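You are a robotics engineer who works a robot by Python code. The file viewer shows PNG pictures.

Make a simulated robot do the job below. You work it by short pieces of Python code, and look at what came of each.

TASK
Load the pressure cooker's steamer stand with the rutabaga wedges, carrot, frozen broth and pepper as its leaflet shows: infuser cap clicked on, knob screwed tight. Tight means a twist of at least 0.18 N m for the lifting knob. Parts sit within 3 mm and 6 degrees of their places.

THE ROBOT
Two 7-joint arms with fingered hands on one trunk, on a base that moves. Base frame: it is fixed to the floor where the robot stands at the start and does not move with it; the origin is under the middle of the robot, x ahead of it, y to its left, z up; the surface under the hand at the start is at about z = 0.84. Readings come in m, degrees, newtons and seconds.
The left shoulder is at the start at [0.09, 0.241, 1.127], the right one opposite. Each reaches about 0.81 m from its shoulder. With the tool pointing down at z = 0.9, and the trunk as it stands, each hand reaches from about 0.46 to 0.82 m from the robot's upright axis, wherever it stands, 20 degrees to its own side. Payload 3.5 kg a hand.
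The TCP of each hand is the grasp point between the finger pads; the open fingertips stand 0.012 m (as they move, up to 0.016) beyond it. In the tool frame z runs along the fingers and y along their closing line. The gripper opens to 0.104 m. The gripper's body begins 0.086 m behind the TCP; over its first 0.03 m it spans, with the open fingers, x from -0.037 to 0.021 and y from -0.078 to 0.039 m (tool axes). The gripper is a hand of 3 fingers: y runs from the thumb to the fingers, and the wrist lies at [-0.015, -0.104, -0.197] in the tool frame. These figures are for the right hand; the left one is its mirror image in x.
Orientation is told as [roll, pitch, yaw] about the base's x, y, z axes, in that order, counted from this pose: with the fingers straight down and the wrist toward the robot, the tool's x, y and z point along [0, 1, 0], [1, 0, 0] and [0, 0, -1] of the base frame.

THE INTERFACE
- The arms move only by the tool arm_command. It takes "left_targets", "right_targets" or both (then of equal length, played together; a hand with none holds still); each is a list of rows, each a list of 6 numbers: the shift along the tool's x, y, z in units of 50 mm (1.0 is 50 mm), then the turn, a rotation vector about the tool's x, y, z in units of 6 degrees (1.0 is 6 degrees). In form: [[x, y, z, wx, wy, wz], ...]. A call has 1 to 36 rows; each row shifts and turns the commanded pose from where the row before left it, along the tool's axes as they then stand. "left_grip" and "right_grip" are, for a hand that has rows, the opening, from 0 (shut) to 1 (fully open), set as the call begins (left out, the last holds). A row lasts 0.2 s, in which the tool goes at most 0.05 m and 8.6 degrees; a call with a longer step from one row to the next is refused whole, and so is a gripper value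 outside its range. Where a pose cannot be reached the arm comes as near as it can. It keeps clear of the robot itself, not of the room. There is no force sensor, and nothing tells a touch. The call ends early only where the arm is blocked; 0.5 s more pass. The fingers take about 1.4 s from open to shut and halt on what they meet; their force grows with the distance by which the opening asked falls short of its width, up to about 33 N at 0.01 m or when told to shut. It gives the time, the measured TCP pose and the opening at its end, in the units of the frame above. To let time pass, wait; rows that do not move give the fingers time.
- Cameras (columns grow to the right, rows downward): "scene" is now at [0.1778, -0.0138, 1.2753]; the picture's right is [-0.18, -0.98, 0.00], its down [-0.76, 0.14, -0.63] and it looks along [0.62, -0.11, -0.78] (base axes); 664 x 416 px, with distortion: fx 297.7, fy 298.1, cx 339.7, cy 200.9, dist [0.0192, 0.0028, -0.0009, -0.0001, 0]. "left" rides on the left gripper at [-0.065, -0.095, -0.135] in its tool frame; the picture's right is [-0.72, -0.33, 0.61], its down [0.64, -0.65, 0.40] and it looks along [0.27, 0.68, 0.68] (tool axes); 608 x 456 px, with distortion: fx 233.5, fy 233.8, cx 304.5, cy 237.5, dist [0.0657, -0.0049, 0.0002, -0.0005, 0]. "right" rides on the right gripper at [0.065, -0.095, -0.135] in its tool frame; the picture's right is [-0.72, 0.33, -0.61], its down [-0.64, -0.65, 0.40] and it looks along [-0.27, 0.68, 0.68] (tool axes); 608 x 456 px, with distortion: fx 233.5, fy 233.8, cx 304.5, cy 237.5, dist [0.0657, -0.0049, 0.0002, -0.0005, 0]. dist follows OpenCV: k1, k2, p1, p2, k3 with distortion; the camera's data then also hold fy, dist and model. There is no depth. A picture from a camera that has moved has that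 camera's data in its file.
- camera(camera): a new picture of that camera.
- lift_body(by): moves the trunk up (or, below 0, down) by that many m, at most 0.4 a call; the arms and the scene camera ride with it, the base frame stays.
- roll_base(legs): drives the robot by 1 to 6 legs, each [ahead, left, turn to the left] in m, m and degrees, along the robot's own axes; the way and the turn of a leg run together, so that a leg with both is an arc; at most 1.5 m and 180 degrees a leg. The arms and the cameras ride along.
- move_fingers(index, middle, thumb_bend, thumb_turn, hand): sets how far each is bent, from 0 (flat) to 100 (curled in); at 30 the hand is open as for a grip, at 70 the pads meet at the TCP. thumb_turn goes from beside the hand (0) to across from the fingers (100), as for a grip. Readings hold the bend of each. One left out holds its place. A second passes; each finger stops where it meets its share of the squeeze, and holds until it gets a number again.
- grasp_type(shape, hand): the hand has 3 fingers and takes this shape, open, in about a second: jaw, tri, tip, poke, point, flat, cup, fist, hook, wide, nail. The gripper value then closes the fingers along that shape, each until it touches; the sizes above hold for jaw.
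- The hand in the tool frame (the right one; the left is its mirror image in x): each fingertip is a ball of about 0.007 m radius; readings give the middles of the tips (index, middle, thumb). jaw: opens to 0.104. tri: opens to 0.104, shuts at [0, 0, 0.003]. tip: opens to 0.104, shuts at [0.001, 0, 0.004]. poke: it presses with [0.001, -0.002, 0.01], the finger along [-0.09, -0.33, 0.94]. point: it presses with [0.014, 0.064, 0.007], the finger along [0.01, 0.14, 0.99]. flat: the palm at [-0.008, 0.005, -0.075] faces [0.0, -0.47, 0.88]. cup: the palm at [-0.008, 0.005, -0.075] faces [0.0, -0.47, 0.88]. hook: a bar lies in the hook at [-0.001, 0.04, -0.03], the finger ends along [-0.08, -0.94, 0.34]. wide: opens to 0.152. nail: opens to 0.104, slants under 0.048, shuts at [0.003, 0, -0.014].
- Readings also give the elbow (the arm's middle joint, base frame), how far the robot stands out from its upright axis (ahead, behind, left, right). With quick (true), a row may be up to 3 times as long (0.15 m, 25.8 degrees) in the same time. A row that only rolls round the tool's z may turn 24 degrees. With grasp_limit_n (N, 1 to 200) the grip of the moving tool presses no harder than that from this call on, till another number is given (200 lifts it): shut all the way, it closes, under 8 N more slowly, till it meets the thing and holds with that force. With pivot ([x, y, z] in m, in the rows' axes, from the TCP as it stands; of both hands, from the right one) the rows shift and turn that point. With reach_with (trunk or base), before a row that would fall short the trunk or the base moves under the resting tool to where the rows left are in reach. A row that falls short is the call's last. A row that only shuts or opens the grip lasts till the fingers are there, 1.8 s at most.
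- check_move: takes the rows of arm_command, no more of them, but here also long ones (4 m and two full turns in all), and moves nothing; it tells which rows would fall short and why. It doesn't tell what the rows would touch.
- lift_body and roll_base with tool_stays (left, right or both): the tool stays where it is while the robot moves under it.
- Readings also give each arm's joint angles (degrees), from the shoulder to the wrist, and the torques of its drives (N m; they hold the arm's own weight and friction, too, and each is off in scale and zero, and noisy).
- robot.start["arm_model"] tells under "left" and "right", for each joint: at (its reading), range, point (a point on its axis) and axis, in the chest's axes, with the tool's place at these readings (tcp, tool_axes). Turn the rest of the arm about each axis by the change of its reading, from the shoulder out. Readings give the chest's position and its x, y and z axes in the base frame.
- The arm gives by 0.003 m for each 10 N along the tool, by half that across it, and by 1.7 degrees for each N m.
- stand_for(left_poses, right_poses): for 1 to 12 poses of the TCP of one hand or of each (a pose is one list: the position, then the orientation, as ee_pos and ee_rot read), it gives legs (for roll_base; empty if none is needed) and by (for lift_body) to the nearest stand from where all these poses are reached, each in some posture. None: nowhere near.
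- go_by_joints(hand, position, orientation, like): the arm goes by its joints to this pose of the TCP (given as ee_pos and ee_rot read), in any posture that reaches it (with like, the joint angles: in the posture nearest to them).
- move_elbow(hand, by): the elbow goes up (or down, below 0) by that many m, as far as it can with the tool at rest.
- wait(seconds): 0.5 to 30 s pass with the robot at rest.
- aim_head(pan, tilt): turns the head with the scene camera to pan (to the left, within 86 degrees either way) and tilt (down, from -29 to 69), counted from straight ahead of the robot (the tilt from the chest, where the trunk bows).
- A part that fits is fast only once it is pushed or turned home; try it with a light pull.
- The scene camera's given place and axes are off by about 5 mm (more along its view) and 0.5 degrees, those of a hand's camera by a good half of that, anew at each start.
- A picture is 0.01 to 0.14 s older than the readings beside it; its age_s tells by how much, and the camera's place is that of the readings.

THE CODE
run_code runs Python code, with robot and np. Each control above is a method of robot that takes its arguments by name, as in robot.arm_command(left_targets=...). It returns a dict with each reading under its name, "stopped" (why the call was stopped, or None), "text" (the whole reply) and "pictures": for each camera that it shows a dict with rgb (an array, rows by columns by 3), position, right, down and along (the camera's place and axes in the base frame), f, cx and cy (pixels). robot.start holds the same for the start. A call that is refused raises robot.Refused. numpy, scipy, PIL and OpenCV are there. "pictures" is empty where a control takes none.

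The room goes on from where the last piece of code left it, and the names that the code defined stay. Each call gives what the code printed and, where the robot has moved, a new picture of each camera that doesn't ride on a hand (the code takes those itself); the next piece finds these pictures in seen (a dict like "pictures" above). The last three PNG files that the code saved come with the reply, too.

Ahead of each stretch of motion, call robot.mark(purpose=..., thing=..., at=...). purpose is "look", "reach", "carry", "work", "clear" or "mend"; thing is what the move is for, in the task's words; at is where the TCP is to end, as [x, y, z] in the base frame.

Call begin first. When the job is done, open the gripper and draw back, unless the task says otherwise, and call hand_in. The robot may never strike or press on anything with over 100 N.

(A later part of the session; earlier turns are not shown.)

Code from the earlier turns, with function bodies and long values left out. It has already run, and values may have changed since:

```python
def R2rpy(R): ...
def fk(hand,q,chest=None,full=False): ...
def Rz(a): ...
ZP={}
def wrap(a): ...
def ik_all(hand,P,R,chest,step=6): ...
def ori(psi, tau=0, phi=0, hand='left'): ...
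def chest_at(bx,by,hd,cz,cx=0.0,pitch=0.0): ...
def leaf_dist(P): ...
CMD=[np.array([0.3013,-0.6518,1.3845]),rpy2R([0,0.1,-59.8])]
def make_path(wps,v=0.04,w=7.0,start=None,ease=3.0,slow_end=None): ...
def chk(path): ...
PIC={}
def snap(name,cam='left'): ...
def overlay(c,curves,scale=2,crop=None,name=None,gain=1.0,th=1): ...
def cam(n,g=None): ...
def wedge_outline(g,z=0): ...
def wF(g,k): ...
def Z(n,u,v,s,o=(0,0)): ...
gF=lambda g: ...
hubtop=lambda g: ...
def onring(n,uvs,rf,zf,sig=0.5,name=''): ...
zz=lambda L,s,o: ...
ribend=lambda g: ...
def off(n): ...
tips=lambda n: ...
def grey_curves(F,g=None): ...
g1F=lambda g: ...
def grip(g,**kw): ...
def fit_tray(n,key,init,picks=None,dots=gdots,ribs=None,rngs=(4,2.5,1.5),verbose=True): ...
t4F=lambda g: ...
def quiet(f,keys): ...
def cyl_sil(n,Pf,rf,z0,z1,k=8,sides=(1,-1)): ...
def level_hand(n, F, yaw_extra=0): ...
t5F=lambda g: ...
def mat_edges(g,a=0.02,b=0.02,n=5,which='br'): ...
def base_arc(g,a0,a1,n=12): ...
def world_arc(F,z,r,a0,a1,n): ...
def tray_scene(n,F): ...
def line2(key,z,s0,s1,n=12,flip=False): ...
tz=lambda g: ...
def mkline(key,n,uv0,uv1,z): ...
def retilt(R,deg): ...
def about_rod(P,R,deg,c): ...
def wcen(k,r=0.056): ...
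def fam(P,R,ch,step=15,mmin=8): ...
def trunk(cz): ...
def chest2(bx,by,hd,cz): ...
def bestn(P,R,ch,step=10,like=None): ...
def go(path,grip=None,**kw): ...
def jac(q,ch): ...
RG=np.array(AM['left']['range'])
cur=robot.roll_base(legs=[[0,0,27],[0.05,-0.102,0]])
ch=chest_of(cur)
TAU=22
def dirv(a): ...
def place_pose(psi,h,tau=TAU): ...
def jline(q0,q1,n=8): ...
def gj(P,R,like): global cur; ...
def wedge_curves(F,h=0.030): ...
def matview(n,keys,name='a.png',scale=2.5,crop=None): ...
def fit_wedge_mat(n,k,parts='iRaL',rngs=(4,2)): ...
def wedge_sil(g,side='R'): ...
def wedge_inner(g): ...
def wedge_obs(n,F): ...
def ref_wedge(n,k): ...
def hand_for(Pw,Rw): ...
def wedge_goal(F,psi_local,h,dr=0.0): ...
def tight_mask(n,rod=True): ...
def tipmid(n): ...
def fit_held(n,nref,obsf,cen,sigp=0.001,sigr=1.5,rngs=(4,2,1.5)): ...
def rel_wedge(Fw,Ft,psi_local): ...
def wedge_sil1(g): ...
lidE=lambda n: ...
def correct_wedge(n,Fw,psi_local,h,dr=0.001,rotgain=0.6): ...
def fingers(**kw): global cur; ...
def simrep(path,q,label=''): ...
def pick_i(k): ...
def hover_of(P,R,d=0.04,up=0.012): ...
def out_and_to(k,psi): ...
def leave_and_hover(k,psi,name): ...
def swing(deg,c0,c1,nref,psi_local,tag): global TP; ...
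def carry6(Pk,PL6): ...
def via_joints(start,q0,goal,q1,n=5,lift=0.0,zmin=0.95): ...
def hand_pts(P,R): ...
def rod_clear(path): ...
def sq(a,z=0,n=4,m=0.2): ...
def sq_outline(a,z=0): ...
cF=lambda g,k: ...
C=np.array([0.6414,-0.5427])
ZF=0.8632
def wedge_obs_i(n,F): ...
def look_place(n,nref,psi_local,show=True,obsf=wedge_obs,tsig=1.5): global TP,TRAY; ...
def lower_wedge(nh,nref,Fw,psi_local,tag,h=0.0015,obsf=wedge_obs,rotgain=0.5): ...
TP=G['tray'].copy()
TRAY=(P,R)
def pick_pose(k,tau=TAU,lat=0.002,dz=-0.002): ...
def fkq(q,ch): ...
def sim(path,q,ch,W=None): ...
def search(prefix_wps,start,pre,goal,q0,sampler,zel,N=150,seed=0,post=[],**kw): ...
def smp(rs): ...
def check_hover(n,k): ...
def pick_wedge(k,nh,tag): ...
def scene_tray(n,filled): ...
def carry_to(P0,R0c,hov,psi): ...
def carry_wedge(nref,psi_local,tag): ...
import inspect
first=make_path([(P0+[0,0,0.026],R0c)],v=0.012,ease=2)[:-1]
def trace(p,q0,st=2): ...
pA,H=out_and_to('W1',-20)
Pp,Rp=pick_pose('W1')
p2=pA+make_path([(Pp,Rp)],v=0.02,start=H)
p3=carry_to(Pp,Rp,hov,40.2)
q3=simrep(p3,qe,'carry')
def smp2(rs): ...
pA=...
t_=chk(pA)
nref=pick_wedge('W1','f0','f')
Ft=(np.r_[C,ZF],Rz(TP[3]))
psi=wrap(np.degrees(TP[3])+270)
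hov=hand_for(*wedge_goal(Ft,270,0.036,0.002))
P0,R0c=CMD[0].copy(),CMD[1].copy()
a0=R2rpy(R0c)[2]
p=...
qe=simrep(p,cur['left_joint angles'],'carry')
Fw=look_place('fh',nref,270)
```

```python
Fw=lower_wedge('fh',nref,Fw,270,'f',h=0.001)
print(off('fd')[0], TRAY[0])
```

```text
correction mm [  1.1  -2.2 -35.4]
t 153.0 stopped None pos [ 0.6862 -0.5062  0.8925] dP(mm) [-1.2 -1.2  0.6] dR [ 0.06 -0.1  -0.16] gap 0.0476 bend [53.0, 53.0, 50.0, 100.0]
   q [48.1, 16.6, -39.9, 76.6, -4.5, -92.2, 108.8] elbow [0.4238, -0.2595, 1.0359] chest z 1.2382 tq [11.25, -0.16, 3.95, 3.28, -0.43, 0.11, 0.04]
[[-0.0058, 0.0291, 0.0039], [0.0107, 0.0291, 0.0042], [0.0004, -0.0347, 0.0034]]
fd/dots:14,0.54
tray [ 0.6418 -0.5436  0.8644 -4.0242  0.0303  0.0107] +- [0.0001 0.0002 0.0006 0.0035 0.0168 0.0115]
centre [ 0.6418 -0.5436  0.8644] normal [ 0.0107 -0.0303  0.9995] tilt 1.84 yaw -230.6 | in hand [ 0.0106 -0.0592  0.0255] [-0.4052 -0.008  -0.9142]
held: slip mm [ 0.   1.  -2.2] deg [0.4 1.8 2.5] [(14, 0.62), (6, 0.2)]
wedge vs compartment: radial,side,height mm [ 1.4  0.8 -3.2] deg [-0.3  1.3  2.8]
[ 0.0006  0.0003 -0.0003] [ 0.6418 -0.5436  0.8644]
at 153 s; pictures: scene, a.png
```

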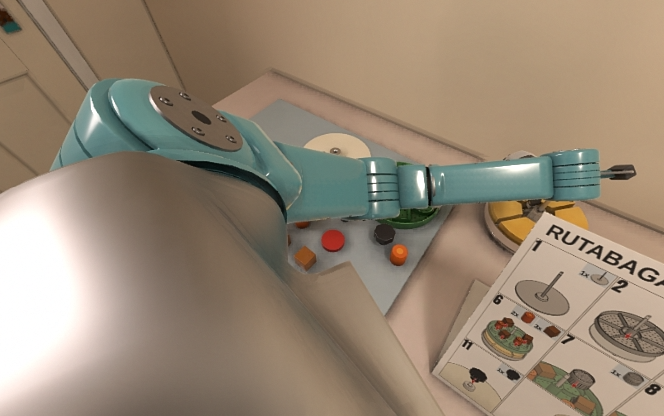

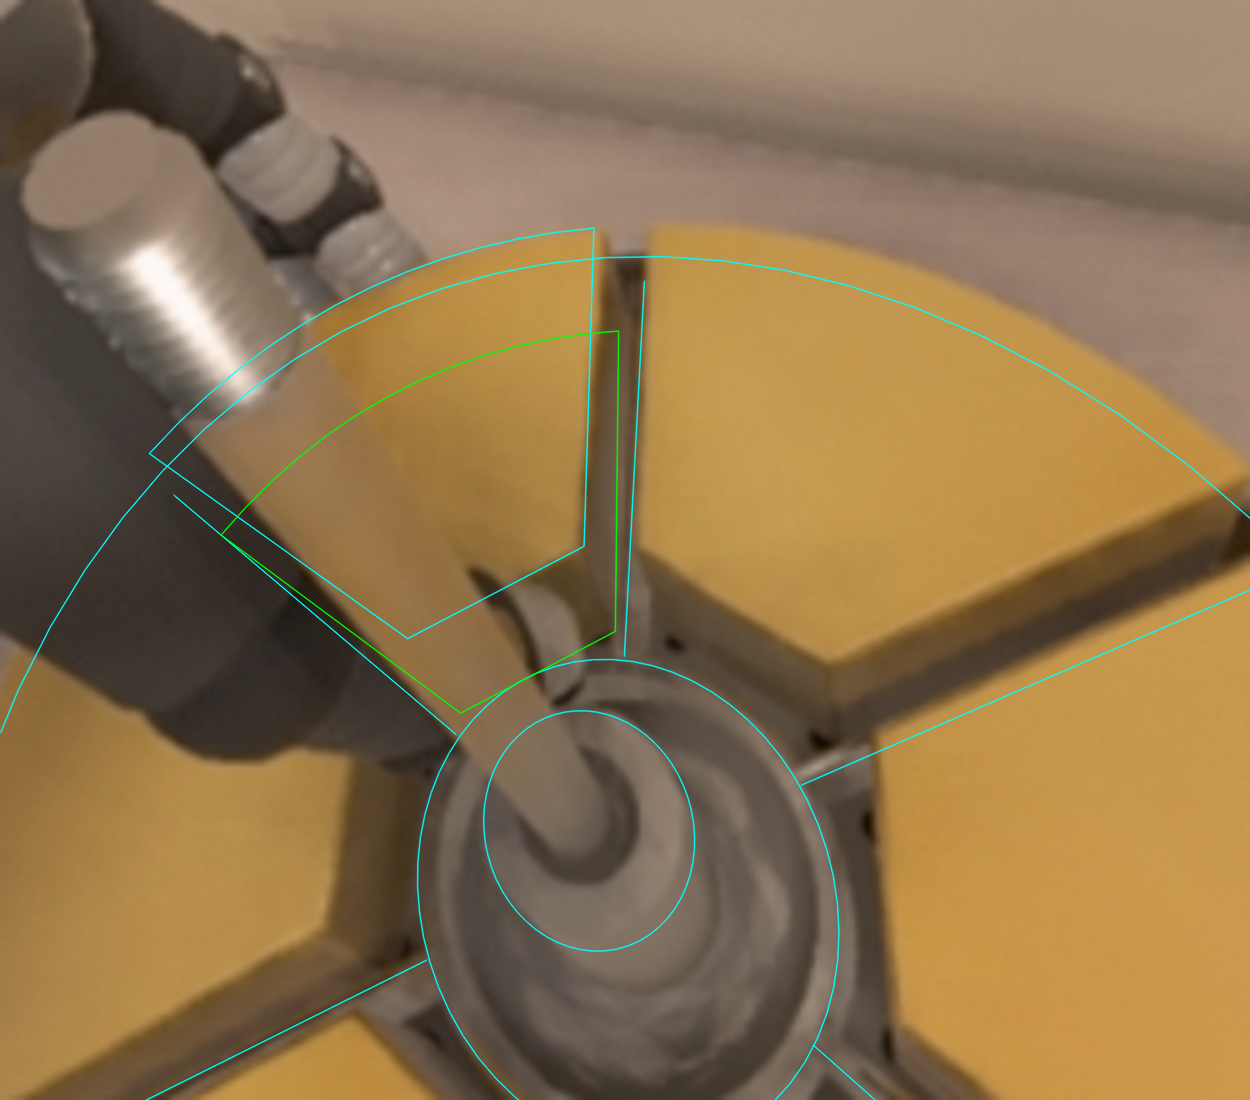

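```python
print(ZP['left'], ch)
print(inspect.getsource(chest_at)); print(cur['text'])
def yawset(P,ch,tau=0,phi=0,yaws=range(-150,151,15),mmin=8):
    out=[]
    for a in yaws:
        m=bestn(np.array(P),ori(a,tau,phi),ch,step=12)[0]
        if m>=mmin: out.append((a,int(m)))
    return out
PT={'sp1':(0.4805,-0.1323,0.866),'sp2':(0.472,-0.197,0.866),'green':(0.5836,-0.278,0.883),'car1':(0.4166,-0.1233,0.878),'car2':(0.4323,-0.3318,0.878),'cube1':(0.371,-0.072,0.876),'cube2':(0.3526,-0.114,0.876),'cube3':(0.3435,-0.1787,0.876),'cup':(0.4935,0.062,0.876),'cap':(0.407,-0.2026,0.864),'knob':(0.4606,-0.2904,0.876),'lid':(0.6278,-0.0871,0.866),
 'rodtop':(*C,1.045),'rodmid':(*C,0.97),'far':(C[0]+0.043,C[1]-0.033,0.945),'right':(C[0]-0.033,C[1]-0.043,0.945)}
for cz in (1.24,1.31,1.365):
    c_=chest2(0.026,-0.3685,-33,cz); print('cz',cz,c_[0])
    for k,P in PT.items(): print('  ',k,yawset(P,c_))
```

```text
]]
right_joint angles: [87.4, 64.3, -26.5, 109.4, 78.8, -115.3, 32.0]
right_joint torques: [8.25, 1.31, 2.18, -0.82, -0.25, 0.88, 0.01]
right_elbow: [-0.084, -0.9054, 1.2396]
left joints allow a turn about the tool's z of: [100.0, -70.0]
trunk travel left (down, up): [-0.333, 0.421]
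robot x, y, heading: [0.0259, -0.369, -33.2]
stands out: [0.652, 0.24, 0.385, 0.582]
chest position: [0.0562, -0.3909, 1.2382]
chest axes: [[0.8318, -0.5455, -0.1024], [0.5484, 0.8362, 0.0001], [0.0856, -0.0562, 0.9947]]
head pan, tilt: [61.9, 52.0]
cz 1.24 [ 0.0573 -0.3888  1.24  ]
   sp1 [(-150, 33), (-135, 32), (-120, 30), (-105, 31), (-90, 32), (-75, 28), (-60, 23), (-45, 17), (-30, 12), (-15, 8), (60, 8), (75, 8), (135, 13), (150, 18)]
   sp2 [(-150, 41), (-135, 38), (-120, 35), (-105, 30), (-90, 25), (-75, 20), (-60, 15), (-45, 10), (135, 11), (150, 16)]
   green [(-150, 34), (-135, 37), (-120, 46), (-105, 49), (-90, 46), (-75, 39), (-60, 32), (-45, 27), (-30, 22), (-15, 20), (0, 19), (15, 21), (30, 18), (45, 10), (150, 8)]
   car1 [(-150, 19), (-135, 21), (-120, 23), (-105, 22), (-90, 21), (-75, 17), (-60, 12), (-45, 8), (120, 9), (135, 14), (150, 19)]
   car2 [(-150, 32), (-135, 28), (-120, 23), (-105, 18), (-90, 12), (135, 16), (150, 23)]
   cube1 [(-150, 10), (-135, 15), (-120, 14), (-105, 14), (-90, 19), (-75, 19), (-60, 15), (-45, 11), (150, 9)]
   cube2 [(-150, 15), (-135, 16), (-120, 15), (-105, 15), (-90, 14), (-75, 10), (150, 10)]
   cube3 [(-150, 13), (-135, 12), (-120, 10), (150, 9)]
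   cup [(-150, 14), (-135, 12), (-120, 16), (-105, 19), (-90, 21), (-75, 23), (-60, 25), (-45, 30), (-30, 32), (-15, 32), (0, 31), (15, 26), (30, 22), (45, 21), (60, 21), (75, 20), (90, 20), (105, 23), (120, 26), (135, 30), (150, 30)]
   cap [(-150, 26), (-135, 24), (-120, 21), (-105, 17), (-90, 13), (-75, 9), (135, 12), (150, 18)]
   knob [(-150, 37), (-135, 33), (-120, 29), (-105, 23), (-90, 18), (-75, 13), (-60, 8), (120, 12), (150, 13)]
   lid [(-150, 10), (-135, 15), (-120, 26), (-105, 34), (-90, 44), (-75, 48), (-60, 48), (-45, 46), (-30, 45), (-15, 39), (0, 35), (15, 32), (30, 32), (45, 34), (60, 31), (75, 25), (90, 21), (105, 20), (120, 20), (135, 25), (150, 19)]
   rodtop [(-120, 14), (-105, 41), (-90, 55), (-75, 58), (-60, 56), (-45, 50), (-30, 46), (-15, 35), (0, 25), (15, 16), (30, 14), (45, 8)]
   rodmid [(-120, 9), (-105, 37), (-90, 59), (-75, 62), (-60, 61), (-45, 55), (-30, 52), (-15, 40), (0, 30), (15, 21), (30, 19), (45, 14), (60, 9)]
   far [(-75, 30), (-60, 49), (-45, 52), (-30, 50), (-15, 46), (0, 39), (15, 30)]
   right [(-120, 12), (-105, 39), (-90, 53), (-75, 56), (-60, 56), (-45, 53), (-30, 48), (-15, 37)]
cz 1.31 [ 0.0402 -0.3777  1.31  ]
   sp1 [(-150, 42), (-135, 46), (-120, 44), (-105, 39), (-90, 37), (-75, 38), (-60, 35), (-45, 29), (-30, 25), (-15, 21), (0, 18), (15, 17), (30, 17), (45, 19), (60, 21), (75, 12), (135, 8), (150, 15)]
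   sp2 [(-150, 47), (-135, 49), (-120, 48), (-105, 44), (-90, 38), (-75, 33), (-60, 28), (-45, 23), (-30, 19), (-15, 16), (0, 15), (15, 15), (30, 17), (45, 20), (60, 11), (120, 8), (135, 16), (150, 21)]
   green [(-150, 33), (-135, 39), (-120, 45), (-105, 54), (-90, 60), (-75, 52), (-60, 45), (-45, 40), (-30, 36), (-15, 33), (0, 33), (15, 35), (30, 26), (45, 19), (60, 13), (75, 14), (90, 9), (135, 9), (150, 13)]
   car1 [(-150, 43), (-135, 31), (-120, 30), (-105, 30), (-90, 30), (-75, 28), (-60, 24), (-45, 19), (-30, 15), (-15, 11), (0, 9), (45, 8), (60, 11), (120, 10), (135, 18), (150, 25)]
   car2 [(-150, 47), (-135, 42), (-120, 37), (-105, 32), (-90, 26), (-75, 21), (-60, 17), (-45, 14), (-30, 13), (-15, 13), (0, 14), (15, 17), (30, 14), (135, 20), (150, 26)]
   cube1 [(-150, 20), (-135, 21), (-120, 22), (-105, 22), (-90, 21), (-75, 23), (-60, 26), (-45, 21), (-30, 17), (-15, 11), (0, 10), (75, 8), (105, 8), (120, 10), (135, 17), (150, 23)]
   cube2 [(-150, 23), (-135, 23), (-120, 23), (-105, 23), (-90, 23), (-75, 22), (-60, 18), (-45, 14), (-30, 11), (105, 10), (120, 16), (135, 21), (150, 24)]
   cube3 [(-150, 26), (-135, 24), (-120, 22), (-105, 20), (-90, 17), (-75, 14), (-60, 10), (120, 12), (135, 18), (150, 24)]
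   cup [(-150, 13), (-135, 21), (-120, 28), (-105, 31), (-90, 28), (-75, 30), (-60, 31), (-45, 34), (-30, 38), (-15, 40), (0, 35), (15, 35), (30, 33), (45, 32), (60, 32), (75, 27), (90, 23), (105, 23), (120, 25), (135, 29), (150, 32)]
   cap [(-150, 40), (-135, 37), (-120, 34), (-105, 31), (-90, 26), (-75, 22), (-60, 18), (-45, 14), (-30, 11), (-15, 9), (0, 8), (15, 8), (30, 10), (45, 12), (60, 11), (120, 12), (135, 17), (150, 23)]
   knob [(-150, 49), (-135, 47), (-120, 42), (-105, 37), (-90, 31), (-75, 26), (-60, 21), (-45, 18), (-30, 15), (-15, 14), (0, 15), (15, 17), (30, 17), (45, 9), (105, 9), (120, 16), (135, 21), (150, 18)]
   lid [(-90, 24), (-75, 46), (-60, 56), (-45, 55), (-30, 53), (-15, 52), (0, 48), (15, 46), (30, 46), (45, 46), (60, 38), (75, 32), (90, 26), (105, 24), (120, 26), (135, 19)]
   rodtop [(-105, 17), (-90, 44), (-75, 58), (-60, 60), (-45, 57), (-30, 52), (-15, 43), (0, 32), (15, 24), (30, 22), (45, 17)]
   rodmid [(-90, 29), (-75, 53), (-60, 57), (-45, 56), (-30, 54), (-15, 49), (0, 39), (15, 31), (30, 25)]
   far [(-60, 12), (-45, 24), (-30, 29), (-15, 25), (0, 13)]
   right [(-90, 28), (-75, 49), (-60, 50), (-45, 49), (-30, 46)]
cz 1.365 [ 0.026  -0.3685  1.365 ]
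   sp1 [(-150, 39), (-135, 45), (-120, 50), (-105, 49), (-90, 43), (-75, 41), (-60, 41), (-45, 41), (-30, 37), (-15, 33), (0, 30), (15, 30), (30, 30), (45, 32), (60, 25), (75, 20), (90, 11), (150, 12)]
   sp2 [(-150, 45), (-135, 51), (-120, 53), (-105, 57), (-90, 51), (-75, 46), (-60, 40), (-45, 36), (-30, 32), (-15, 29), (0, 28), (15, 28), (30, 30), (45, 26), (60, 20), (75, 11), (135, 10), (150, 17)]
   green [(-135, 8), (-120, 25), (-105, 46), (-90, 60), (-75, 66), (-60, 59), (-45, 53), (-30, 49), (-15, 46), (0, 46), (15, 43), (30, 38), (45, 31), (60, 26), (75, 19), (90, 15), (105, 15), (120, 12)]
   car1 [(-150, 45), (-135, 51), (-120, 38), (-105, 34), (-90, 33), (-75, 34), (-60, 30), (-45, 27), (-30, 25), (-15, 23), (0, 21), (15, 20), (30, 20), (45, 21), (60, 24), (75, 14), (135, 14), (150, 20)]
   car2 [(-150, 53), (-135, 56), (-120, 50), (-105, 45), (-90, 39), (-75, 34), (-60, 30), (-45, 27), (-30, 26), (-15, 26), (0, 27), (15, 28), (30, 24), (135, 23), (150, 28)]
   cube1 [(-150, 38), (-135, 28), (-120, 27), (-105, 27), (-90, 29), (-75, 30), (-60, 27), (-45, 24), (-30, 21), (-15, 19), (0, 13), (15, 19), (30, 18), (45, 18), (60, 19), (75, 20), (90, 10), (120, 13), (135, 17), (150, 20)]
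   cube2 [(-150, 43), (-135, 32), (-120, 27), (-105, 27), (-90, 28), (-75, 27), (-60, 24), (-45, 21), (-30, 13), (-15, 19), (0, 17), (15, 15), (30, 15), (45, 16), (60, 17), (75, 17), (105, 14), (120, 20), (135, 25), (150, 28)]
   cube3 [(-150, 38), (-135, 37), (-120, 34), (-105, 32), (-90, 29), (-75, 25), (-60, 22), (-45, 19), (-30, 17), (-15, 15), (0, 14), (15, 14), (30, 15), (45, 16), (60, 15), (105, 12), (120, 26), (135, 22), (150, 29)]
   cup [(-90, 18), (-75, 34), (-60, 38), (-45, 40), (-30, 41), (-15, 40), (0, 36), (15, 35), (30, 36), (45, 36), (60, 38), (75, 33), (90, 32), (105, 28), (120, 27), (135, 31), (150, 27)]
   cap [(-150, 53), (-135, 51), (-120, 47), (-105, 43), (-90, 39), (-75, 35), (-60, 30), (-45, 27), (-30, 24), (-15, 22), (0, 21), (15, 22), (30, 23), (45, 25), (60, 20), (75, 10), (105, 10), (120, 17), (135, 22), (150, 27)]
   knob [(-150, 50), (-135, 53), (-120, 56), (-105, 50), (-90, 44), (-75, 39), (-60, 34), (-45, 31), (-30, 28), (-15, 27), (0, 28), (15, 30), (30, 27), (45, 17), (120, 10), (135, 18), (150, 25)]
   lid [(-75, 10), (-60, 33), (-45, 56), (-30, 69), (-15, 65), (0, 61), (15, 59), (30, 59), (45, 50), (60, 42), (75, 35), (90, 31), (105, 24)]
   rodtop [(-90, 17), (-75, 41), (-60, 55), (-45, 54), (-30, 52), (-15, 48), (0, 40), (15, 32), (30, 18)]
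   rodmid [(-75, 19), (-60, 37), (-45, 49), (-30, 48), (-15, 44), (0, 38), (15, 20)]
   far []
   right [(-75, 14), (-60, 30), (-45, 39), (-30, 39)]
at 153 s; pictures: none, as the robot has not moved
```

```python
pk=lambda a,z=0.948:np.r_[C,z]+0.054*dirv(a)
POS=[('sp1',PT['sp1'],-80,0),('rodtop',PT['rodtop'],-95,0),('seat',(*C,0.914),-80,26),('green',PT['green'],0,0),('grtop',(*C,1.055),-70,0),('grseat',(*C,0.95),-70,0),
('cube1',PT['cube1'],-117.6,0),('cube1b',PT['cube1'],-27.6,0),('cube2',PT['cube2'],-92,0),('cube3',PT['cube3'],-101,0),('car1',PT['car1'],-90,0),('car2',PT['car2'],-100,0),('cup',PT['cup'],-60,0),('cap',PT['cap'],-90,0),('knob',PT['knob'],-90,0),('knob0',PT['knob'],0,0),
('sq9',pk(9.4),-80.6,0),('sq-110',pk(-110.6),-20.6,0),('sq129',pk(129.4),39.4,0),('sq129r',pk(129.4),-50.6,0),('r69',pk(69.4),-40,0),('r-50',pk(-50.6),0,0),('r-50b',pk(-50.6),10,0),('r-170',pk(-170.6),-80,0),('k40',(*C,1.02),40,0),('k-105',(*C,1.02),-105,0)]
czs=(1.24,1.26,1.28,1.30,1.32)
for k,P,a,t in POS:
    print('%-8s'%k,[int(bestn(np.array(P),ori(a,t),chest2(0.026,-0.369,-33.2,cz),step=6)[0]) for cz in czs])
print(ZP['left']); print(list(PIC))
```

```text
sp1      [30, 33, 35, 36, 38]
rodtop   [53, 53, 48, 40, 32]
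seat     [-99, -99, -99, -99, -99]
green    [19, 23, 27, 31, 35]
grtop    [57, 59, 61, 61, 59]
grseat   [63, 61, 59, 57, 49]
cube1    [15, 18, 19, 20, 22]
cube1b   [6, 8, 11, 15, 18]
cube2    [14, 17, 20, 23, 24]
cube3    [7, 10, 13, 17, 21]
car1     [21, 24, 26, 29, 31]
car2     [16, 19, 23, 27, 32]
cup      [27, 29, 31, 32, 33]
cap      [13, 17, 20, 24, 29]
knob     [18, 21, 25, 29, 33]
knob0    [0, 4, 8, 12, 17]
sq9      [33, 25, 14, 3, -99]
sq-110   [46, 46, 45, 43, 40]
sq129    [10, 12, 15, 18, 20]
sq129r   [43, 46, 50, 53, 58]
r69      [53, 56, 60, 63, 62]
r-50     [40, 38, 32, 21, 9]
r-50b    [35, 30, 20, 9, -99]
r-170    [57, 60, 60, 58, 56]
k40      [11, 14, 16, 19, 19]
k-105    [42, 36, 28, 19, 10]
{'S': array([0.02  , 0.2405, 0.    ]), 'R': array([[-0.0001,  0.7987, -0.6018],
       [ 1.    ,  0.0001, -0.    ],
       [ 0.    , -0.6018, -0.7987]]), 'w': array([ 0.015 , -0.1044, -0.1973])}
['w1', 'w1s', 'w2', 'w2s', 'S0', 'S1', 'S2', 'S3', 'L0', 'R0', 'L3', 'L2', 'g1', 'g1b', 'g2', 'g3', 'g4', 'g4s', 'g4b', 'g5', 'g5s', 'g6', 'g6s', 'g7', 'g7s', 'g8', 'g9', 'g10', 'g10s', 'b1', 'b1s', 'a1', 'a2', 'a3', 'a4', 'a4s', 'a5', 'a6', 'b2', 'b2s', 'bp', 'bg', 'bh', 'bd', 'bs', 'br', 'c2', 'cp', 'cg', 'ch', 'cd', 'cr', 'd2', 'd2s', 'dp', 'dg', 'dh', 'dd', 'ds', 'dr', 'e0', 'e0s', 'ep', 'eg', 'eh', 'ed', 'es', 'er', 'f0', 'f0s', 'fp', 'fg', 'fh', 'fd']
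at 153 s; pictures: none, as the robot has not moved
```

```python
ch0=ch; ch=chest2(0.0259,-0.369,-33.2,1.278)
# posture after the trunk lift (tool straight up 0.04)
P0,R0c=CMD[0]+[0,0,0.04],CMD[1].copy(); q0=sim([(P0,R0c)]*4,cur['left_joint angles'],ch)[-1]; print(np.round(q0))
S1=np.array([0.4805,-0.1323,0.867])
def smp3(rs):
    return [(np.array([rs.uniform(0.60,0.72),rs.uniform(-0.40,-0.28),0.965]),ori(rs.uniform(-30,20),rs.uniform(5,25),0))]
for psi in (-60,-80,-95):
    H=(S1+[0,0,0.045],ori(psi))
    try:
        pA=search([(P0+dirv(75)*0.04+[0,0,0.02],R0c)],(P0,R0c),[],H,q0,smp3,1.1,N=40,v=0.042,ease=2.5)
    except IndexError: print(psi,'none'); continue
    q1=simrep(pA+make_path([(S1,H[1])],start=H,v=0.02),q0,'pick')
    Ht=(np.r_[C,1.035],ori(-95))
    p=make_path([(S1+[0,0,0.05],H[1]),([0.57,-0.36,1.02],ori(0.5*(psi-95))),Ht],start=(S1,H[1])); q2=simrep(p,q1,'carry'); print(fkq(q2,ch)[2][3])
    for ps2,t in ((-95,-30),(-80,-30),(-40,26)):
        p=make_path([(np.r_[C,0.985],ori(-95)),(np.r_[C,0.945],ori(ps2,t)),(np.r_[C,0.914],ori(ps2,t))],start=Ht,v=0.012,w=5); q3=simrep(p,q2,'down %d %d'%(ps2,t))
chn=ch; ch=ch0
```

```text
[ 48.  15. -40.  73.  -4. -91. 109.]
90.0 19 17 1.337 14 [([0.62, -0.36, 0.96], [-17.0, 0.0, -2.0])] [ 40. 110. -90. 121. -17.   5.  85.]
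90.1 19 20 1.337 14 [([0.63, -0.33, 0.96], [-16.0, 0.0, -0.0])] [ 39. 110. -90. 121. -15.   5.  83.]
90.7 19 20 1.339 14 [([0.64, -0.36, 0.96], [-14.0, 0.0, -1.0])] [ 38. 110. -89. 121.  -6.   4.  75.]
91.3 19 21 1.341 14 [([0.68, -0.36, 0.96], [-13.0, 0.0, 11.0])] [ 35. 110. -87. 121.   5.   4.  64.]
pick 24 rows end [  56.  103. -109.  115.  -16.    3.   80.] margin 17 (j4) err 0.000 arm-leaflet 0.098 hand-leaflet 0.125 elbow zmin 1.07 elbow r 0.40 min|j6| 0
carry 17 rows end [-63. 147.  41.  75. -23.  37. 120.] margin 0 (j2) err 0.039 arm-leaflet 0.221 hand-leaflet 0.159 elbow zmin 1.30 elbow r 0.47 min|j6| 3
[ 0.488  -0.2049  1.3588]
down -95 -30 17 rows end [-63. 147.  31. 100.  -5.  -7.  84.] margin 0 (j2) err 0.096 arm-leaflet 0.138 hand-leaflet 0.133 elbow zmin 1.35 elbow r 0.47 min|j6| 0
down -80 -30 17 rows end [-63. 147.  24.  80. -69.   1. 158.] margin 0 (j2) err 0.149 arm-leaflet 0.180 hand-leaflet 0.110 elbow zmin 1.35 elbow r 0.47 min|j6| 1
down -40 26 23 rows end [-63. 147.  22.  91.  81.   7.  73.] margin 0 (j2) err 0.081 arm-leaflet 0.199 hand-leaflet 0.145 elbow zmin 1.35 elbow r 0.47 min|j6| 5
94.4 22 15 1.341 14 [([0.62, -0.36, 0.96], [-7.0, 0.0, 11.0])] [ 23. 108. -74. 113. -11.  20.  68.]
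97.7 22 21 1.352 12 [([0.63, -0.33, 0.96], [-16.0, 0.0, -0.0])] [ 10. 109. -65. 113.   4.  20.  54.]
98.4 22 21 1.355 13 [([0.63, -0.29, 0.96], [-22.0, 0.0, -8.0])] [  7. 110. -63. 113.   7.  20.  51.]
98.8 22 20 1.356 11 [([0.62, -0.36, 0.96], [-17.0, 0.0, -2.0])] [  6. 110. -62. 113.  10.  20.  49.]
pick 27 rows end [ 24. 100. -78. 108. -10.  19.  62.] margin 15 (j4) err 0.000 arm-leaflet 0.098 hand-leaflet 0.121 elbow zmin 1.08 elbow r 0.40 min|j6| 2
carry 17 rows end [-65. 145.  45.  74. -29.  39. 123.] margin 0 (j1) err 0.038 arm-leaflet 0.226 hand-leaflet 0.164 elbow zmin 1.31 elbow r 0.47 min|j6| 18
[ 0.4908 -0.2003  1.3489]
down -95 -30 17 rows end [-65. 145.  30.  86. -87.   1. 163.] margin 0 (j1) err 0.093 arm-leaflet 0.178 hand-leaflet 0.133 elbow zmin 1.34 elbow r 0.48 min|j6| 1
down -80 -30 17 rows end [-65. 145.  28.  78. -75.   5. 161.] margin 0 (j1) err 0.148 arm-leaflet 0.181 hand-leaflet 0.110 elbow zmin 1.34 elbow r 0.48 min|j6| 4
down -40 26 23 rows end [-65. 145.  25.  89.  73.   5.  79.] margin 0 (j1) err 0.075 arm-leaflet 0.201 hand-leaflet 0.145 elbow zmin 1.34 elbow r 0.48 min|j6| 3
97.1 24 15 1.344 14 [([0.62, -0.36, 0.96], [-7.0, 0.0, 11.0])] [  5. 107. -57. 108. -12.  31.  59.]
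101.3 24 21 1.358 13 [([0.63, -0.29, 0.96], [-22.0, 0.0, -8.0])] [-10. 111. -48. 108.   4.  30.  46.]
101.7 24 21 1.359 12 [([0.63, -0.33, 0.96], [-16.0, 0.0, -0.0])] [-11. 111. -47. 108.   5.  30.  45.]
104.4 24 21 1.368 11 [([0.62, -0.36, 0.96], [-17.0, 0.0, -2.0])] [-20. 115. -43. 108.  17.  31.  35.]
pick 29 rows end [  1.  99. -54. 102. -16.  29.  59.] margin 15 (j4) err 0.000 arm-leaflet 0.098 hand-leaflet 0.121 elbow zmin 1.08 elbow r 0.40 min|j6| 1
carry 17 rows end [-66. 145.  46.  73. -30.  39. 123.] margin 0 (j1) err 0.036 arm-leaflet 0.230 hand-leaflet 0.163 elbow zmin 1.31 elbow r 0.47 min|j6| 26
[ 0.4914 -0.2011  1.3461]
down -95 -30 17 rows end [-66. 145.  31.  86. -87.   1. 163.] margin 0 (j1) err 0.091 arm-leaflet 0.179 hand-leaflet 0.133 elbow zmin 1.34 elbow r 0.48 min|j6| 1
down -80 -30 17 rows end [-66. 145.  29.  78. -76.   5. 161.] margin 0 (j1) err 0.147 arm-leaflet 0.181 hand-leaflet 0.110 elbow zmin 1.34 elbow r 0.48 min|j6| 4
down -40 26 23 rows end [-66. 145.  26.  89.  70.   5.  82.] margin 0 (j1) err 0.072 arm-leaflet 0.202 hand-leaflet 0.145 elbow zmin 1.34 elbow r 0.48 min|j6| 3
at 153 s; pictures: none, as the robot has not moved
```

```python
ch=chn
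def fam2(P,R,step=15,mmin=8):
    o,D=ik_all('left',P,R,ch,step); L=[]
    for m,q,E,W in o:
        if m>mmin and q[1]<100 and q[0]<100: print('   ',int(m),np.round(q),np.round(E,2)); L.append(q)
    return L
print('start'); _=fam2(P0,R0c)
print('sp1'); L=fam2(S1+[0,0,0.045],ori(-80))
print('rod'); _=fam2(np.r_[C,1.035],ori(-95))
ch=ch0
```

```text
start
    14 [ 39.  -8.  -2.  73. -38. -81.  83.] [ 0.34 -0.34  1.05]
    14 [ 39.  -8.  -2.  73. 142.  81. -97.] [ 0.34 -0.34  1.05]
    23 [ 41.   0. -14.  73. -27. -86.  91.] [ 0.36 -0.31  1.05]
    11 [ 41.   0. -14.  73. 153.  86. -89.] [ 0.36 -0.31  1.05]
    26 [ 44.   8. -27.  73. -16. -89. 100.] [ 0.39 -0.28  1.06]
    24 [ 48.  16. -40.  73.  -4. -90. 109.] [ 0.42 -0.26  1.08]
    24 [ 55.  21. -55.  73.   8. -90. 118.] [ 0.44 -0.25  1.11]
    27 [ 63.  25. -70.  73.  20. -88. 127.] [ 0.46 -0.24  1.14]
    30 [ 73.  27. -87.  73.  31. -84. 135.] [ 0.48 -0.24  1.17]
    14 [  73.   27.  -87.   73. -149.   84.  -45.] [ 0.48 -0.24  1.17]
    29 [  82.   26. -103.   73.   42.  -79.  143.] [ 0.49 -0.25  1.21]
    25 [  82.   26. -103.   73. -138.   79.  -37.] [ 0.49 -0.25  1.21]
    22 [  91.   23. -119.   73.   52.  -72.  149.] [ 0.49 -0.27  1.25]
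    27 [  91.   23. -119.   73. -128.   72.  -31.] [ 0.49 -0.27  1.25]
    12 [  98.   18. -134.   73.   62.  -64.  155.] [ 0.48 -0.29  1.28]
    12 [  98.   18. -134.   73. -118.   64.  -25.] [ 0.48 -0.29  1.28]
sp1
    16 [-18.  26.  48. 113.  73. -99. -65.] [ 0.21 -0.02  1.03]
    16 [ -18.   26.   48.  113. -107.   99.  115.] [ 0.21 -0.02  1.03]
    28 [-28.  34.  44. 113.  80. -86. -62.] [0.21 0.02 1.06]
    28 [ -28.   34.   44.  113. -100.   86.  118.] [0.21 0.02 1.06]
    27 [-39.  43.  42. 113.  88. -73. -61.] [0.21 0.06 1.11]
    27 [-39.  43.  42. 113. -92.  73. 119.] [0.21 0.06 1.11]
    15 [-51.  52.  42. 113.  96. -60. -61.] [0.23 0.09 1.16]
    15 [-51.  52.  42. 113. -84.  60. 119.] [0.23 0.09 1.16]
    18 [ 94.  15. 124. 113. 106.  96.  -0.] [ 0.49 -0.26  1.26]
rod
    17 [ 61.   6.  -0.  60.  37. -97. -55.] [ 0.44 -0.31  1.14]
    17 [  61.    6.   -0.   60. -143.   97.  125.] [ 0.44 -0.31  1.14]
    23 [ 62.  13. -14.  60.  51. -92. -50.] [ 0.45 -0.28  1.14]
    23 [  62.   13.  -14.   60. -129.   92.  130.] [ 0.45 -0.28  1.14]
    29 [ 64.  20. -27.  60.  64. -85. -45.] [ 0.47 -0.26  1.15]
    29 [  64.   20.  -27.   60. -116.   85.  135.] [ 0.47 -0.26  1.15]
    36 [ 69.  26. -42.  60.  76. -78. -43.] [ 0.48 -0.24  1.18]
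    34 [  69.   26.  -42.   60. -104.   78.  137.] [ 0.48 -0.24  1.18]
    44 [ 75.  31. -59.  60.  89. -70. -42.] [ 0.49 -0.23  1.2 ]
    33 [ 75.  31. -59.  60. -91.  70. 138.] [ 0.49 -0.23  1.2 ]
    52 [ 83.  33. -76.  60. 102. -63. -42.] [ 0.49 -0.22  1.23]
    34 [ 83.  33. -76.  60. -78.  63. 138.] [ 0.49 -0.22  1.23]
    47 [ 91.  34. -94.  60. 116. -55. -45.] [ 0.5  -0.22  1.26]
    37 [ 91.  34. -94.  60. -64.  55. 135.] [ 0.5  -0.22  1.26]
    31 [ 100.   32. -112.   60.  132.  -49.  -51.] [ 0.5  -0.22  1.29]
    35 [ 100.   32. -112.   60.  -48.   49.  129.] [ 0.5  -0.22  1.29]
    9 [  68.  -14.   40.   60.   -6. -104.  -77.] [ 0.4  -0.39  1.16]
    11 [  64.   -8.   26.   60.    9. -103.  -69.] [ 0.41 -0.37  1.15]
    13 [  62.   -1.   13.   60.   24. -101.  -62.] [ 0.42 -0.34  1.14]
at 153 s; pictures: none, as the robot has not moved
```

```python
ch=chn
for q1 in L[:3:2]:
    jline(q0,q1,10)
    q2=simrep(make_path([(S1,ori(-80))],start=(S1+[0,0,0.045],ori(-80)),v=0.02),q1,'pick')
    Ht=(np.r_[C,1.035],ori(-95))
    p=make_path([(S1+[0,0,0.05],ori(-80)),([0.58,-0.36,1.02],ori(-88)),Ht],start=(S1,ori(-80))); q2=simrep(p,q2,'carry'); print(fkq(q2,ch)[2][3])
    for ps2,t in ((-95,-30),(-80,-30),(-40,26)):
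        p=make_path([(np.r_[C,0.985],ori(-95)),(np.r_[C,0.945],ori(ps2,t)),(np.r_[C,0.914],ori(ps2,t))],start=Ht,v=0.012,w=5); q3=simrep(p,q2,'down %d %d'%(ps2,t))
ch=ch0
```

```text
[ 0.687 -0.505  0.932] [-22.  -0.  41.] wrist [ 0.55 -0.51  1.11] elbow [ 0.42 -0.26  1.08]
    [ 0.645 -0.479  0.888] [-11.  10.  30.] wrist [ 0.56 -0.47  1.09] elbow [ 0.4  -0.24  1.06]
    [ 0.605 -0.449  0.861] [-7. 21. 18.] wrist [ 0.57 -0.42  1.08] elbow [ 0.38 -0.21  1.04]
    [ 0.572 -0.414  0.847] [-10.  29.   3.] wrist [ 0.57 -0.37  1.07] elbow [ 0.36 -0.19  1.02]
    [ 0.545 -0.374  0.843] [-16.  32. -14.] wrist [ 0.57 -0.31  1.06] elbow [ 0.34 -0.16  1.01]
    [ 0.525 -0.328  0.845] [-22.  28. -30.] wrist [ 0.56 -0.25  1.05] elbow [ 0.31 -0.13  1.  ]
    [ 0.51  -0.278  0.852] [-24.  21. -44.] wrist [ 0.55 -0.19  1.05] elbow [ 0.29 -0.1   1.  ]
    [ 0.498 -0.227  0.865] [-21.  12. -55.] wrist [ 0.53 -0.13  1.06] elbow [ 0.26 -0.08  1.  ]
    [ 0.489 -0.178  0.885] [-12.   4. -67.] wrist [ 0.51 -0.07  1.08] elbow [ 0.23 -0.05  1.01]
    [ 0.481 -0.132  0.912] [  0.   0. -80.] wrist [ 0.48 -0.03  1.11] elbow [ 0.21 -0.02  1.03]
pick 5 rows end [-19.  23.  45. 108.  69. -94. -72.] margin 16 (j6) err 0.000 arm-leaflet 0.412 hand-leaflet 0.303 elbow zmin 1.02 elbow r 0.38 min|j6| 93
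carry 17 rows end [ 62.  15. -17.  60.  54. -90. -48.] margin 12 (j6) err 0.000 arm-leaflet 0.177 hand-leaflet 0.168 elbow zmin 1.02 elbow r 0.38 min|j6| 90
[ 0.4558 -0.2771  1.1439]
down -95 -30 17 rows end [ 36.  18. -23.  82.  35. -59. -53.] margin 25 (j6) err 0.000 arm-leaflet 0.134 hand-leaflet 0.133 elbow zmin 1.04 elbow r 0.39 min|j6| 59
down -80 -30 17 rows end [ 35.  16. -26.  84.  18. -61. -31.] margin 25 (j6) err 0.000 arm-leaflet 0.103 hand-leaflet 0.110 elbow zmin 1.04 elbow r 0.38 min|j6| 60
down -40 26 23 rows end [ 39.  11.  -5.  68.  39. -67.  -0.] margin 25 (j6) err 0.000 arm-leaflet 0.169 hand-leaflet 0.145 elbow zmin 1.05 elbow r 0.38 min|j6| 67
    [ 0.687 -0.505  0.932] [-22.  -0.  41.] wrist [ 0.55 -0.51  1.11] elbow [ 0.42 -0.26  1.08]
    [ 0.643 -0.473  0.877] [-11.  11.  30.] wrist [ 0.56 -0.46  1.08] elbow [ 0.4  -0.23  1.05]
    [ 0.6   -0.438  0.842] [-7. 22. 18.] wrist [ 0.56 -0.41  1.06] elbow [ 0.38 -0.2   1.03]
    [ 0.564 -0.398  0.824] [-10.  29.   3.] wrist [ 0.56 -0.35  1.04] elbow [ 0.35 -0.17  1.02]
    [ 0.536 -0.354  0.818] [-16.  31. -13.] wrist [ 0.56 -0.29  1.03] elbow [ 0.33 -0.13  1.01]
    [ 0.515 -0.306  0.821] [-22.  28. -29.] wrist [ 0.55 -0.23  1.03] elbow [ 0.3  -0.1   1.01]
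    [ 0.5   -0.257  0.832] [-23.  21. -42.] wrist [ 0.53 -0.17  1.03] elbow [ 0.27 -0.07  1.01]
    [ 0.49  -0.21   0.851] [-20.  12. -54.] wrist [ 0.52 -0.11  1.05] elbow [ 0.25 -0.03  1.02]
    [ 0.484 -0.167  0.877] [-12.   5. -66.] wrist [ 0.5  -0.06  1.08] elbow [ 0.23 -0.    1.04]
    [ 0.481 -0.132  0.912] [ -0.   0. -80.] wrist [ 0.48 -0.03  1.11] elbow [0.21 0.02 1.07]
pick 5 rows end [-27.  32.  40. 108.  77. -82. -68.] margin 29 (j6) err 0.000 arm-leaflet 0.412 hand-leaflet 0.303 elbow zmin 1.05 elbow r 0.42 min|j6| 82
carry 17 rows end [ 64.  20. -28.  60.  64. -85. -45.] margin 25 (j4) err 0.000 arm-leaflet 0.194 hand-leaflet 0.168 elbow zmin 1.06 elbow r 0.42 min|j6| 82
[ 0.4665 -0.2589  1.1554]
down -95 -30 17 rows end [ 40.  25. -34.  82.  40. -54. -45.] margin 30 (j6) err 0.000 arm-leaflet 0.138 hand-leaflet 0.133 elbow zmin 1.06 elbow r 0.42 min|j6| 54
down -80 -30 17 rows end [ 40.  23. -37.  84.  22. -58. -22.] margin 30 (j6) err 0.000 arm-leaflet 0.108 hand-leaflet 0.110 elbow zmin 1.06 elbow r 0.41 min|j6| 57
down -40 26 23 rows end [ 41.  19. -18.  68.  48. -61.   7.] margin 30 (j6) err 0.000 arm-leaflet 0.182 hand-leaflet 0.145 elbow zmin 1.06 elbow r 0.40 min|j6| 61
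at 153 s; pictures: none, as the robot has not moved
```

```python
ch=chn
H=(S1+[0,0,0.045],ori(-80))
def smp3(rs):
    return [(np.array([rs.uniform(0.58,0.76),rs.uniform(-0.42,-0.26),rs.uniform(0.94,0.97)]),ori(rs.uniform(-60,30),rs.uniform(0,45),rs.uniform(-10,25))),
            (np.array([rs.uniform(0.52,0.68),rs.uniform(-0.25,-0.08),rs.uniform(0.93,0.96)]),ori(rs.uniform(-100,-10),rs.uniform(-5,40),rs.uniform(-10,25)))]
try: pA=search([(P0+dirv(75)*0.04+[0,0,0.02],R0c)],(P0,R0c),[],H,q0,smp3,1.1,N=400,v=0.042,ease=2.5)
except IndexError: print('none')
for qs in ([44,8,-27,73,-16,-89,100],[41,0,-14,73,-27,-86,91]):
    qs=sim([(P0,R0c)]*3,qs,ch)[-1]
    p=make_path([(P0+dirv(75)*0.04+[0,0,0.02],R0c),([0.64,-0.33,0.965],ori(-10,18)),H],start=(P0,R0c),v=0.042,ease=2.5); qq=simrep(p,qs,'low'); print(np.round(fkq(qs,ch)[2][3],3),np.round(fkq(qq,ch)[2][3],3))
ch=ch0
```

```text
38.6 25 19 1.145 14 [([0.75, -0.27, 0.96], [-22.0, 9.0, -9.0]), ([0.62, -0.08, 0.95], [-2.0, -17.0, -69.0])] [-47.  49.  42. 114.  93. -65. -61.]
52.0 27 11 1.175 12 [([0.75, -0.29, 0.96], [-10.0, 4.0, -39.0]), ([0.67, -0.2, 0.94], [-32.0, -17.0, -45.0])] [-54.  54.  43. 114.  98. -57. -62.]
94.4 22 21 1.341 14 [([0.61, -0.28, 0.95], [-20.0, -9.0, -13.0]), ([0.62, -0.17, 0.96], [-13.0, -4.0, -42.0])] [ 22. 108. -73. 113. -11.  20.  67.]
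95.2 24 10 1.327 13 [([0.65, -0.38, 0.95], [-13.0, -8.0, 3.0]), ([0.54, -0.22, 0.93], [5.0, 4.0, -12.0])] [ 39. 107. -85. 113. -27.  22.  81.]
low 22 rows end [-49.  51.  42. 114.  94. -63. -61.] margin 16 (j1) err 0.000 arm-leaflet 0.090 hand-leaflet 0.162 elbow zmin 1.04 elbow r 0.37 min|j6| 48
[ 0.39  -0.282  1.061] [0.223 0.082 1.154]
low 22 rows end [-37.  41.  42. 114.  86. -76. -61.] margin 24 (j2) err 0.000 arm-leaflet 0.076 hand-leaflet 0.162 elbow zmin 1.02 elbow r 0.34 min|j6| 68
[ 0.362 -0.308  1.05 ] [0.209 0.053 1.1  ]
at 153 s; pictures: none, as the robot has not moved
```

```python
ch=chn
def seqsim(q,show=True):
    st=(S1+[0,0,0.045],ori(-80)); 
    def leg(w,label,**kw):
        nonlocal st,q
        p=make_path(w,start=st,**kw); st=p[-1]; Q=sim(p,q,ch); q=Q[-1]; mm=np.minimum(Q-RG[:,0],RG[:,1]-Q); F_=[fkq(x,ch) for x in Q]
        ld=min(leaf_dist(f[2][3]+np.linspace(0,1,8)[:,None]*(f[2][5]-f[2][3])).min() for f in F_)
        print('%-8s'%label,len(p),np.round(q),'m%d j%d'%(mm.min(),mm.min(0).argmin()+1),'err %.3f'%max(np.linalg.norm(f[0]-a[0]) for f,a in zip(F_,p)),'Ez %.2f'%F_[-1][2][3][2],'leaf %.3f'%ld,'step %d'%np.abs(np.diff(Q,axis=0)).max())
    U=lambda P,d:np.array(P)+[0,0,d]
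    leg([(S1,ori(-80))],'sp1')
    leg([(U(S1,.05),ori(-80)),([0.58,-0.36,1.02],ori(-85)),(np.r_[C,1.035],ori(-90))],'rod')
    leg([(np.r_[C,0.985],ori(-90)),(np.r_[C,0.945],ori(-60,26)),(np.r_[C,0.914],ori(-60,26))],'seat',v=0.012,w=5)
    leg([(np.r_[C,0.96]+0.045*dirv(30),ori(-60,26)),([0.65,-0.38,0.97],ori(-40,12)),(U(PT['green'],0.045),ori(-15)),(PT['green'],ori(-15))],'green')
    leg([(U(PT['green'],0.07),ori(-15)),([0.6,-0.38,1.05],ori(-45)),(np.r_[C,1.06],ori(-85.6)),(np.r_[C,0.95],ori(-85.6))],'gseat')
    leg([(np.r_[C,1.03],ori(-85.6))],'up')
    for k,a,az,b in [('cube1',-117.6,9.4,-80.6),('cube2',-92,-110.6,-20.6),('cube3',-101,129.4,-50.6),('car1',-80,69.4,-40),('car2',-90,-50.6,0),('cup',-60,-170.6,-80),('cap',-90,-170.6,-80)]:
        b0=R2rpy(st[1])[2]
        leg([(np.r_[st[0][:2],1.035],st[1]),([0.58,-0.33,1.0],ori(0.5*(a+b0))),(U(PT[k],0.05),ori(a)),(PT[k],ori(a))],k)
        leg([(U(PT[k],0.05),ori(a)),([0.58,-0.33,1.02],ori(0.5*(a+b))),(pk(az,1.035),ori(b)),(pk(az),ori(b))],'  put')
    return q
for qs in ([-47,49,42,114,93,-65,-61],[-28,34,44,113,80,-86,-62]):
    print(qs); seqsim(np.array(qs,float))
ch=ch0
```

```text
[-47, 49, 42, 114, 93, -65, -61]
sp1      3 [-43.  48.  33. 108.  91. -60. -66.] m19 j1 err 0.000 Ez 1.13 leaf 0.443 step 4
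rod      17 [-64. 145.  44.  76. 148. -35. -50.] m1 j1 err 0.035 Ez 1.35 leaf 0.254 step 15
Traceback (most recent call last):
  File "code101", line 22, in <module>
    print(qs); seqsim(np.array(qs,float))
               ~~~~~~^^^^^^^^^^^^^^^^^^^^
  File "code101", line 12, in seqsim
    leg([(np.r_[C,0.985],ori(-90)),(np.r_[C,0.945],ori(-60,26)),(np.r_[C,0.914],ori(-60,26))],'seat',v=0.012,w=5)
    ~~~^^^^^^^^^^^^^^^^^^^^^^^^^^^^^^^^^^^^^^^^^^^^^^^^^^^^^^^^^^^^^^^^^^^^^^^^^^^^^^^^^^^^^^^^^^^^^^^^^^^^^^^^^^
TypeError: seqsim.<locals>.leg() got multiple values for argument 'w'
at 153 s; pictures: none, as the robot has not moved
```

```python
def seqsim(q,show=True):
    st=(S1+[0,0,0.045],ori(-80)); 
    def leg(wp,label,**kw):
        nonlocal st,q
        p=make_path(wp,start=st,**kw); st=p[-1]; Q=sim(p,q,ch); q=Q[-1]; mm=np.minimum(Q-RG[:,0],RG[:,1]-Q); F_=[fkq(x,ch) for x in Q]
        ld=min(leaf_dist(f[2][3]+np.linspace(0,1,8)[:,None]*(f[2][5]-f[2][3])).min() for f in F_)
        print('%-8s'%label,len(p),np.round(q),'m%d j%d'%(mm.min(),mm.min(0).argmin()+1),'err %.3f'%max(np.linalg.norm(f[0]-a[0]) for f,a in zip(F_,p)),'Ez %.2f'%F_[-1][2][3][2],'leaf %.3f'%ld,'step %d'%np.abs(np.diff(Q,axis=0)).max())
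    U=lambda P,d:np.array(P)+[0,0,d]
    leg([(S1,ori(-80))],'sp1')
    leg([(U(S1,.05),ori(-80)),([0.58,-0.36,1.02],ori(-85)),(np.r_[C,1.035],ori(-90))],'rod')
    leg([(np.r_[C,0.985],ori(-90)),(np.r_[C,0.945],ori(-60,26)),(np.r_[C,0.914],ori(-60,26))],'seat',v=0.012,w=5)
    leg([(np.r_[C,0.96]+0.045*dirv(30),ori(-60,26)),([0.65,-0.38,0.97],ori(-40,12)),(U(PT['green'],0.045),ori(-15)),(PT['green'],ori(-15))],'green')
    leg([(U(PT['green'],0.07),ori(-15)),([0.6,-0.38,1.05],ori(-45)),(np.r_[C,1.06],ori(-85.6)),(np.r_[C,0.95],ori(-85.6))],'gseat')
    for k,a,az,b in [('cube1',-117.6,9.4,-80.6),('cube2',-92,-110.6,-20.6),('cube3',-101,129.4,-50.6),('car1',-80,69.4,-40),('car2',-90,-50.6,0),('cup',-60,-170.6,-80),('cap',-90,-170.6,-80)]:
        b0=R2rpy(st[1])[2]
        leg([(np.r_[st[0][:2],1.035],st[1]),([0.58,-0.33,1.0],ori(0.5*(a+b0))),(U(PT[k],0.05),ori(a)),(PT[k],ori(a))],k)
        leg([(U(PT[k],0.05),ori(a)),([0.58,-0.33,1.02],ori(0.5*(a+b))),(pk(az,1.035),ori(b)),(pk(az),ori(b))],'  put')
    return q
for qs in ([-37,41,42,114,86,-76,-61],[-28,34,44,113,80,-86,-62]):
    print(qs); seqsim(np.array(qs,float))
ch=ch0
```

```text
[-37, 41, 42, 114, 86, -76, -61]
sp1      3 [-34.  39.  36. 108.  84. -72. -67.] m29 j1 err 0.000 Ez 1.09 leaf 0.443 step 3
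rod      17 [ 65.  25. -36.  64.  68. -80. -37.] m25 j4 err 0.000 Ez 1.16 leaf 0.203 step 17
seat     19 [ 54.  20. -28.  46.  72. -65. -23.] m35 j6 err 0.000 Ez 1.11 leaf 0.190 step 3
green    14 [  0.  56. -16. 117.  21. -66.  55.] m21 j4 err 0.000 Ez 1.10 leaf 0.197 step 17
gseat    18 [ 57.  24. -38.  61.  66. -69. -38.] m17 j4 err 0.000 Ez 1.13 leaf 0.184 step 10
cube1    21 [ -51.   39.   44.  112.   93.  -89. -104.] m11 j1 err 0.000 Ez 1.13 leaf 0.185 step 22
  put    22 [-65. 143.  34.  78. 157. -24. -54.] m0 j1 err 0.089 Ez 1.34 leaf 0.250 step 17
cube2    21 [  53.  111. -117.  124.  155.  -17. -125.] m0 j1 err 0.086 Ez 1.32 leaf 0.252 step 20
  put    22 [-65. 142.   8.  89. 164.  14. -12.] m0 j5 err 0.277 Ez 1.33 leaf 0.258 step 14
cube3    21 [  27.  102.  -89.  131.  134.   -9. -103.] m0 j5 err 0.277 Ez 1.31 leaf 0.237 step 14
  put    19 [-65. 146.  33.  98.  50. -21.  81.] m0 j2 err 0.017 Ez 1.35 leaf 0.147 step 52
car1     18 [-16. 111. -59. 119.  59.  24.  -5.] m0 j2 err 0.012 Ez 1.35 leaf 0.147 step 15
  put    19 [-65. 147.  33.  90.  59. -23.  79.] m0 j2 err 0.025 Ez 1.34 leaf 0.178 step 13
car2     16 [-66. 122.  14. 124. -24. -11.  96.] m0 j1 err 0.021 Ez 1.31 leaf 0.179 step 65
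  put    21 [-60. 147.  42.  98.  66. -58. 107.] m0 j2 err 0.153 Ez 1.37 leaf 0.161 step 16
cup      24 [-49.  44.  54.  80. 104. -69. -83.] m0 j2 err 0.150 Ez 1.14 leaf 0.151 step 22
  put    23 [-66. 144.  38.  93. 116. -14. -10.] m0 j1 err 0.053 Ez 1.34 leaf 0.168 step 10
cap      19 [-60.  65.  24. 123.  89. -36. -56.] m0 j1 err 0.049 Ez 1.20 leaf 0.169 step 8
  put    19 [-66. 145.  38.  93. 117. -14. -11.] m0 j1 err 0.051 Ez 1.34 leaf 0.167 step 8
[-28, 34, 44, 113, 80, -86, -62]
sp1      3 [-27.  32.  40. 108.  77. -82. -68.] m29 j6 err 0.000 Ez 1.05 leaf 0.443 step 3
rod      17 [ 62.  21. -28.  64.  61. -84. -39.] m25 j4 err 0.000 Ez 1.15 leaf 0.193 step 11
seat     19 [ 53.  17. -19.  46.  64. -68. -24.] m31 j6 err 0.000 Ez 1.10 leaf 0.181 step 3
green    14 [ -3.  42.  -3. 117.  19. -72.  40.] m21 j4 err 0.000 Ez 1.05 leaf 0.189 step 17
gseat    18 [ 55.  21. -31.  61.  60. -72. -39.] m17 j4 err 0.000 Ez 1.12 leaf 0.178 step 10
cube1    21 [ -44.   33.   46.  112.   88.  -97. -104.] m12 j6 err 0.000 Ez 1.10 leaf 0.179 step 14
  put    22 [ 65.  20. -37.  40.  67. -65. -47.] m12 j6 err 0.000 Ez 1.16 leaf 0.190 step 18
cube2    21 [-56.  28.  44. 124.  88. -74. -82.] m6 j1 err 0.000 Ez 1.13 leaf 0.192 step 30
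  put    22 [-60. 146.  43. 104.  59. -49.  98.] m1 j2 err 0.130 Ez 1.37 leaf 0.139 step 23
cube3    21 [ 34. 103. -95. 131. 127. -10. -96.] m1 j2 err 0.127 Ez 1.31 leaf 0.141 step 31
  put    19 [ 48.  38. -47.  94.  41. -67.  23.] m5 j4 err 0.000 Ez 1.11 leaf 0.142 step 11
car1     18 [  63.  110. -117.  119.  145.  -16. -101.] m16 j4 err 0.000 Ez 1.31 leaf 0.144 step 19
  put    19 [-65. 147.  33.  90.  59. -23.  79.] m0 j2 err 0.040 Ez 1.34 leaf 0.178 step 87
car2     16 [-66. 122.  14. 124. -24. -11.  96.] m0 j1 err 0.021 Ez 1.31 leaf 0.179 step 65
  put    21 [-60. 147.  42.  98.  66. -58. 107.] m0 j2 err 0.153 Ez 1.37 leaf 0.161 step 16
cup      24 [-49.  45.  54.  80. 104. -69. -83.] m0 j2 err 0.150 Ez 1.15 leaf 0.151 step 22
  put    23 [-66. 144.  39.  93. 116. -14. -10.] m0 j1 err 0.053 Ez 1.34 leaf 0.168 step 10
cap      19 [-59.  64.  24. 123.  88. -37. -56.] m0 j1 err 0.049 Ez 1.20 leaf 0.169 step 8
  put    19 [-66. 145.  38.  93. 117. -14. -11.] m0 j1 err 0.051 Ez 1.34 leaf 0.167 step 8
at 153 s; pictures: none, as the robot has not moved
```

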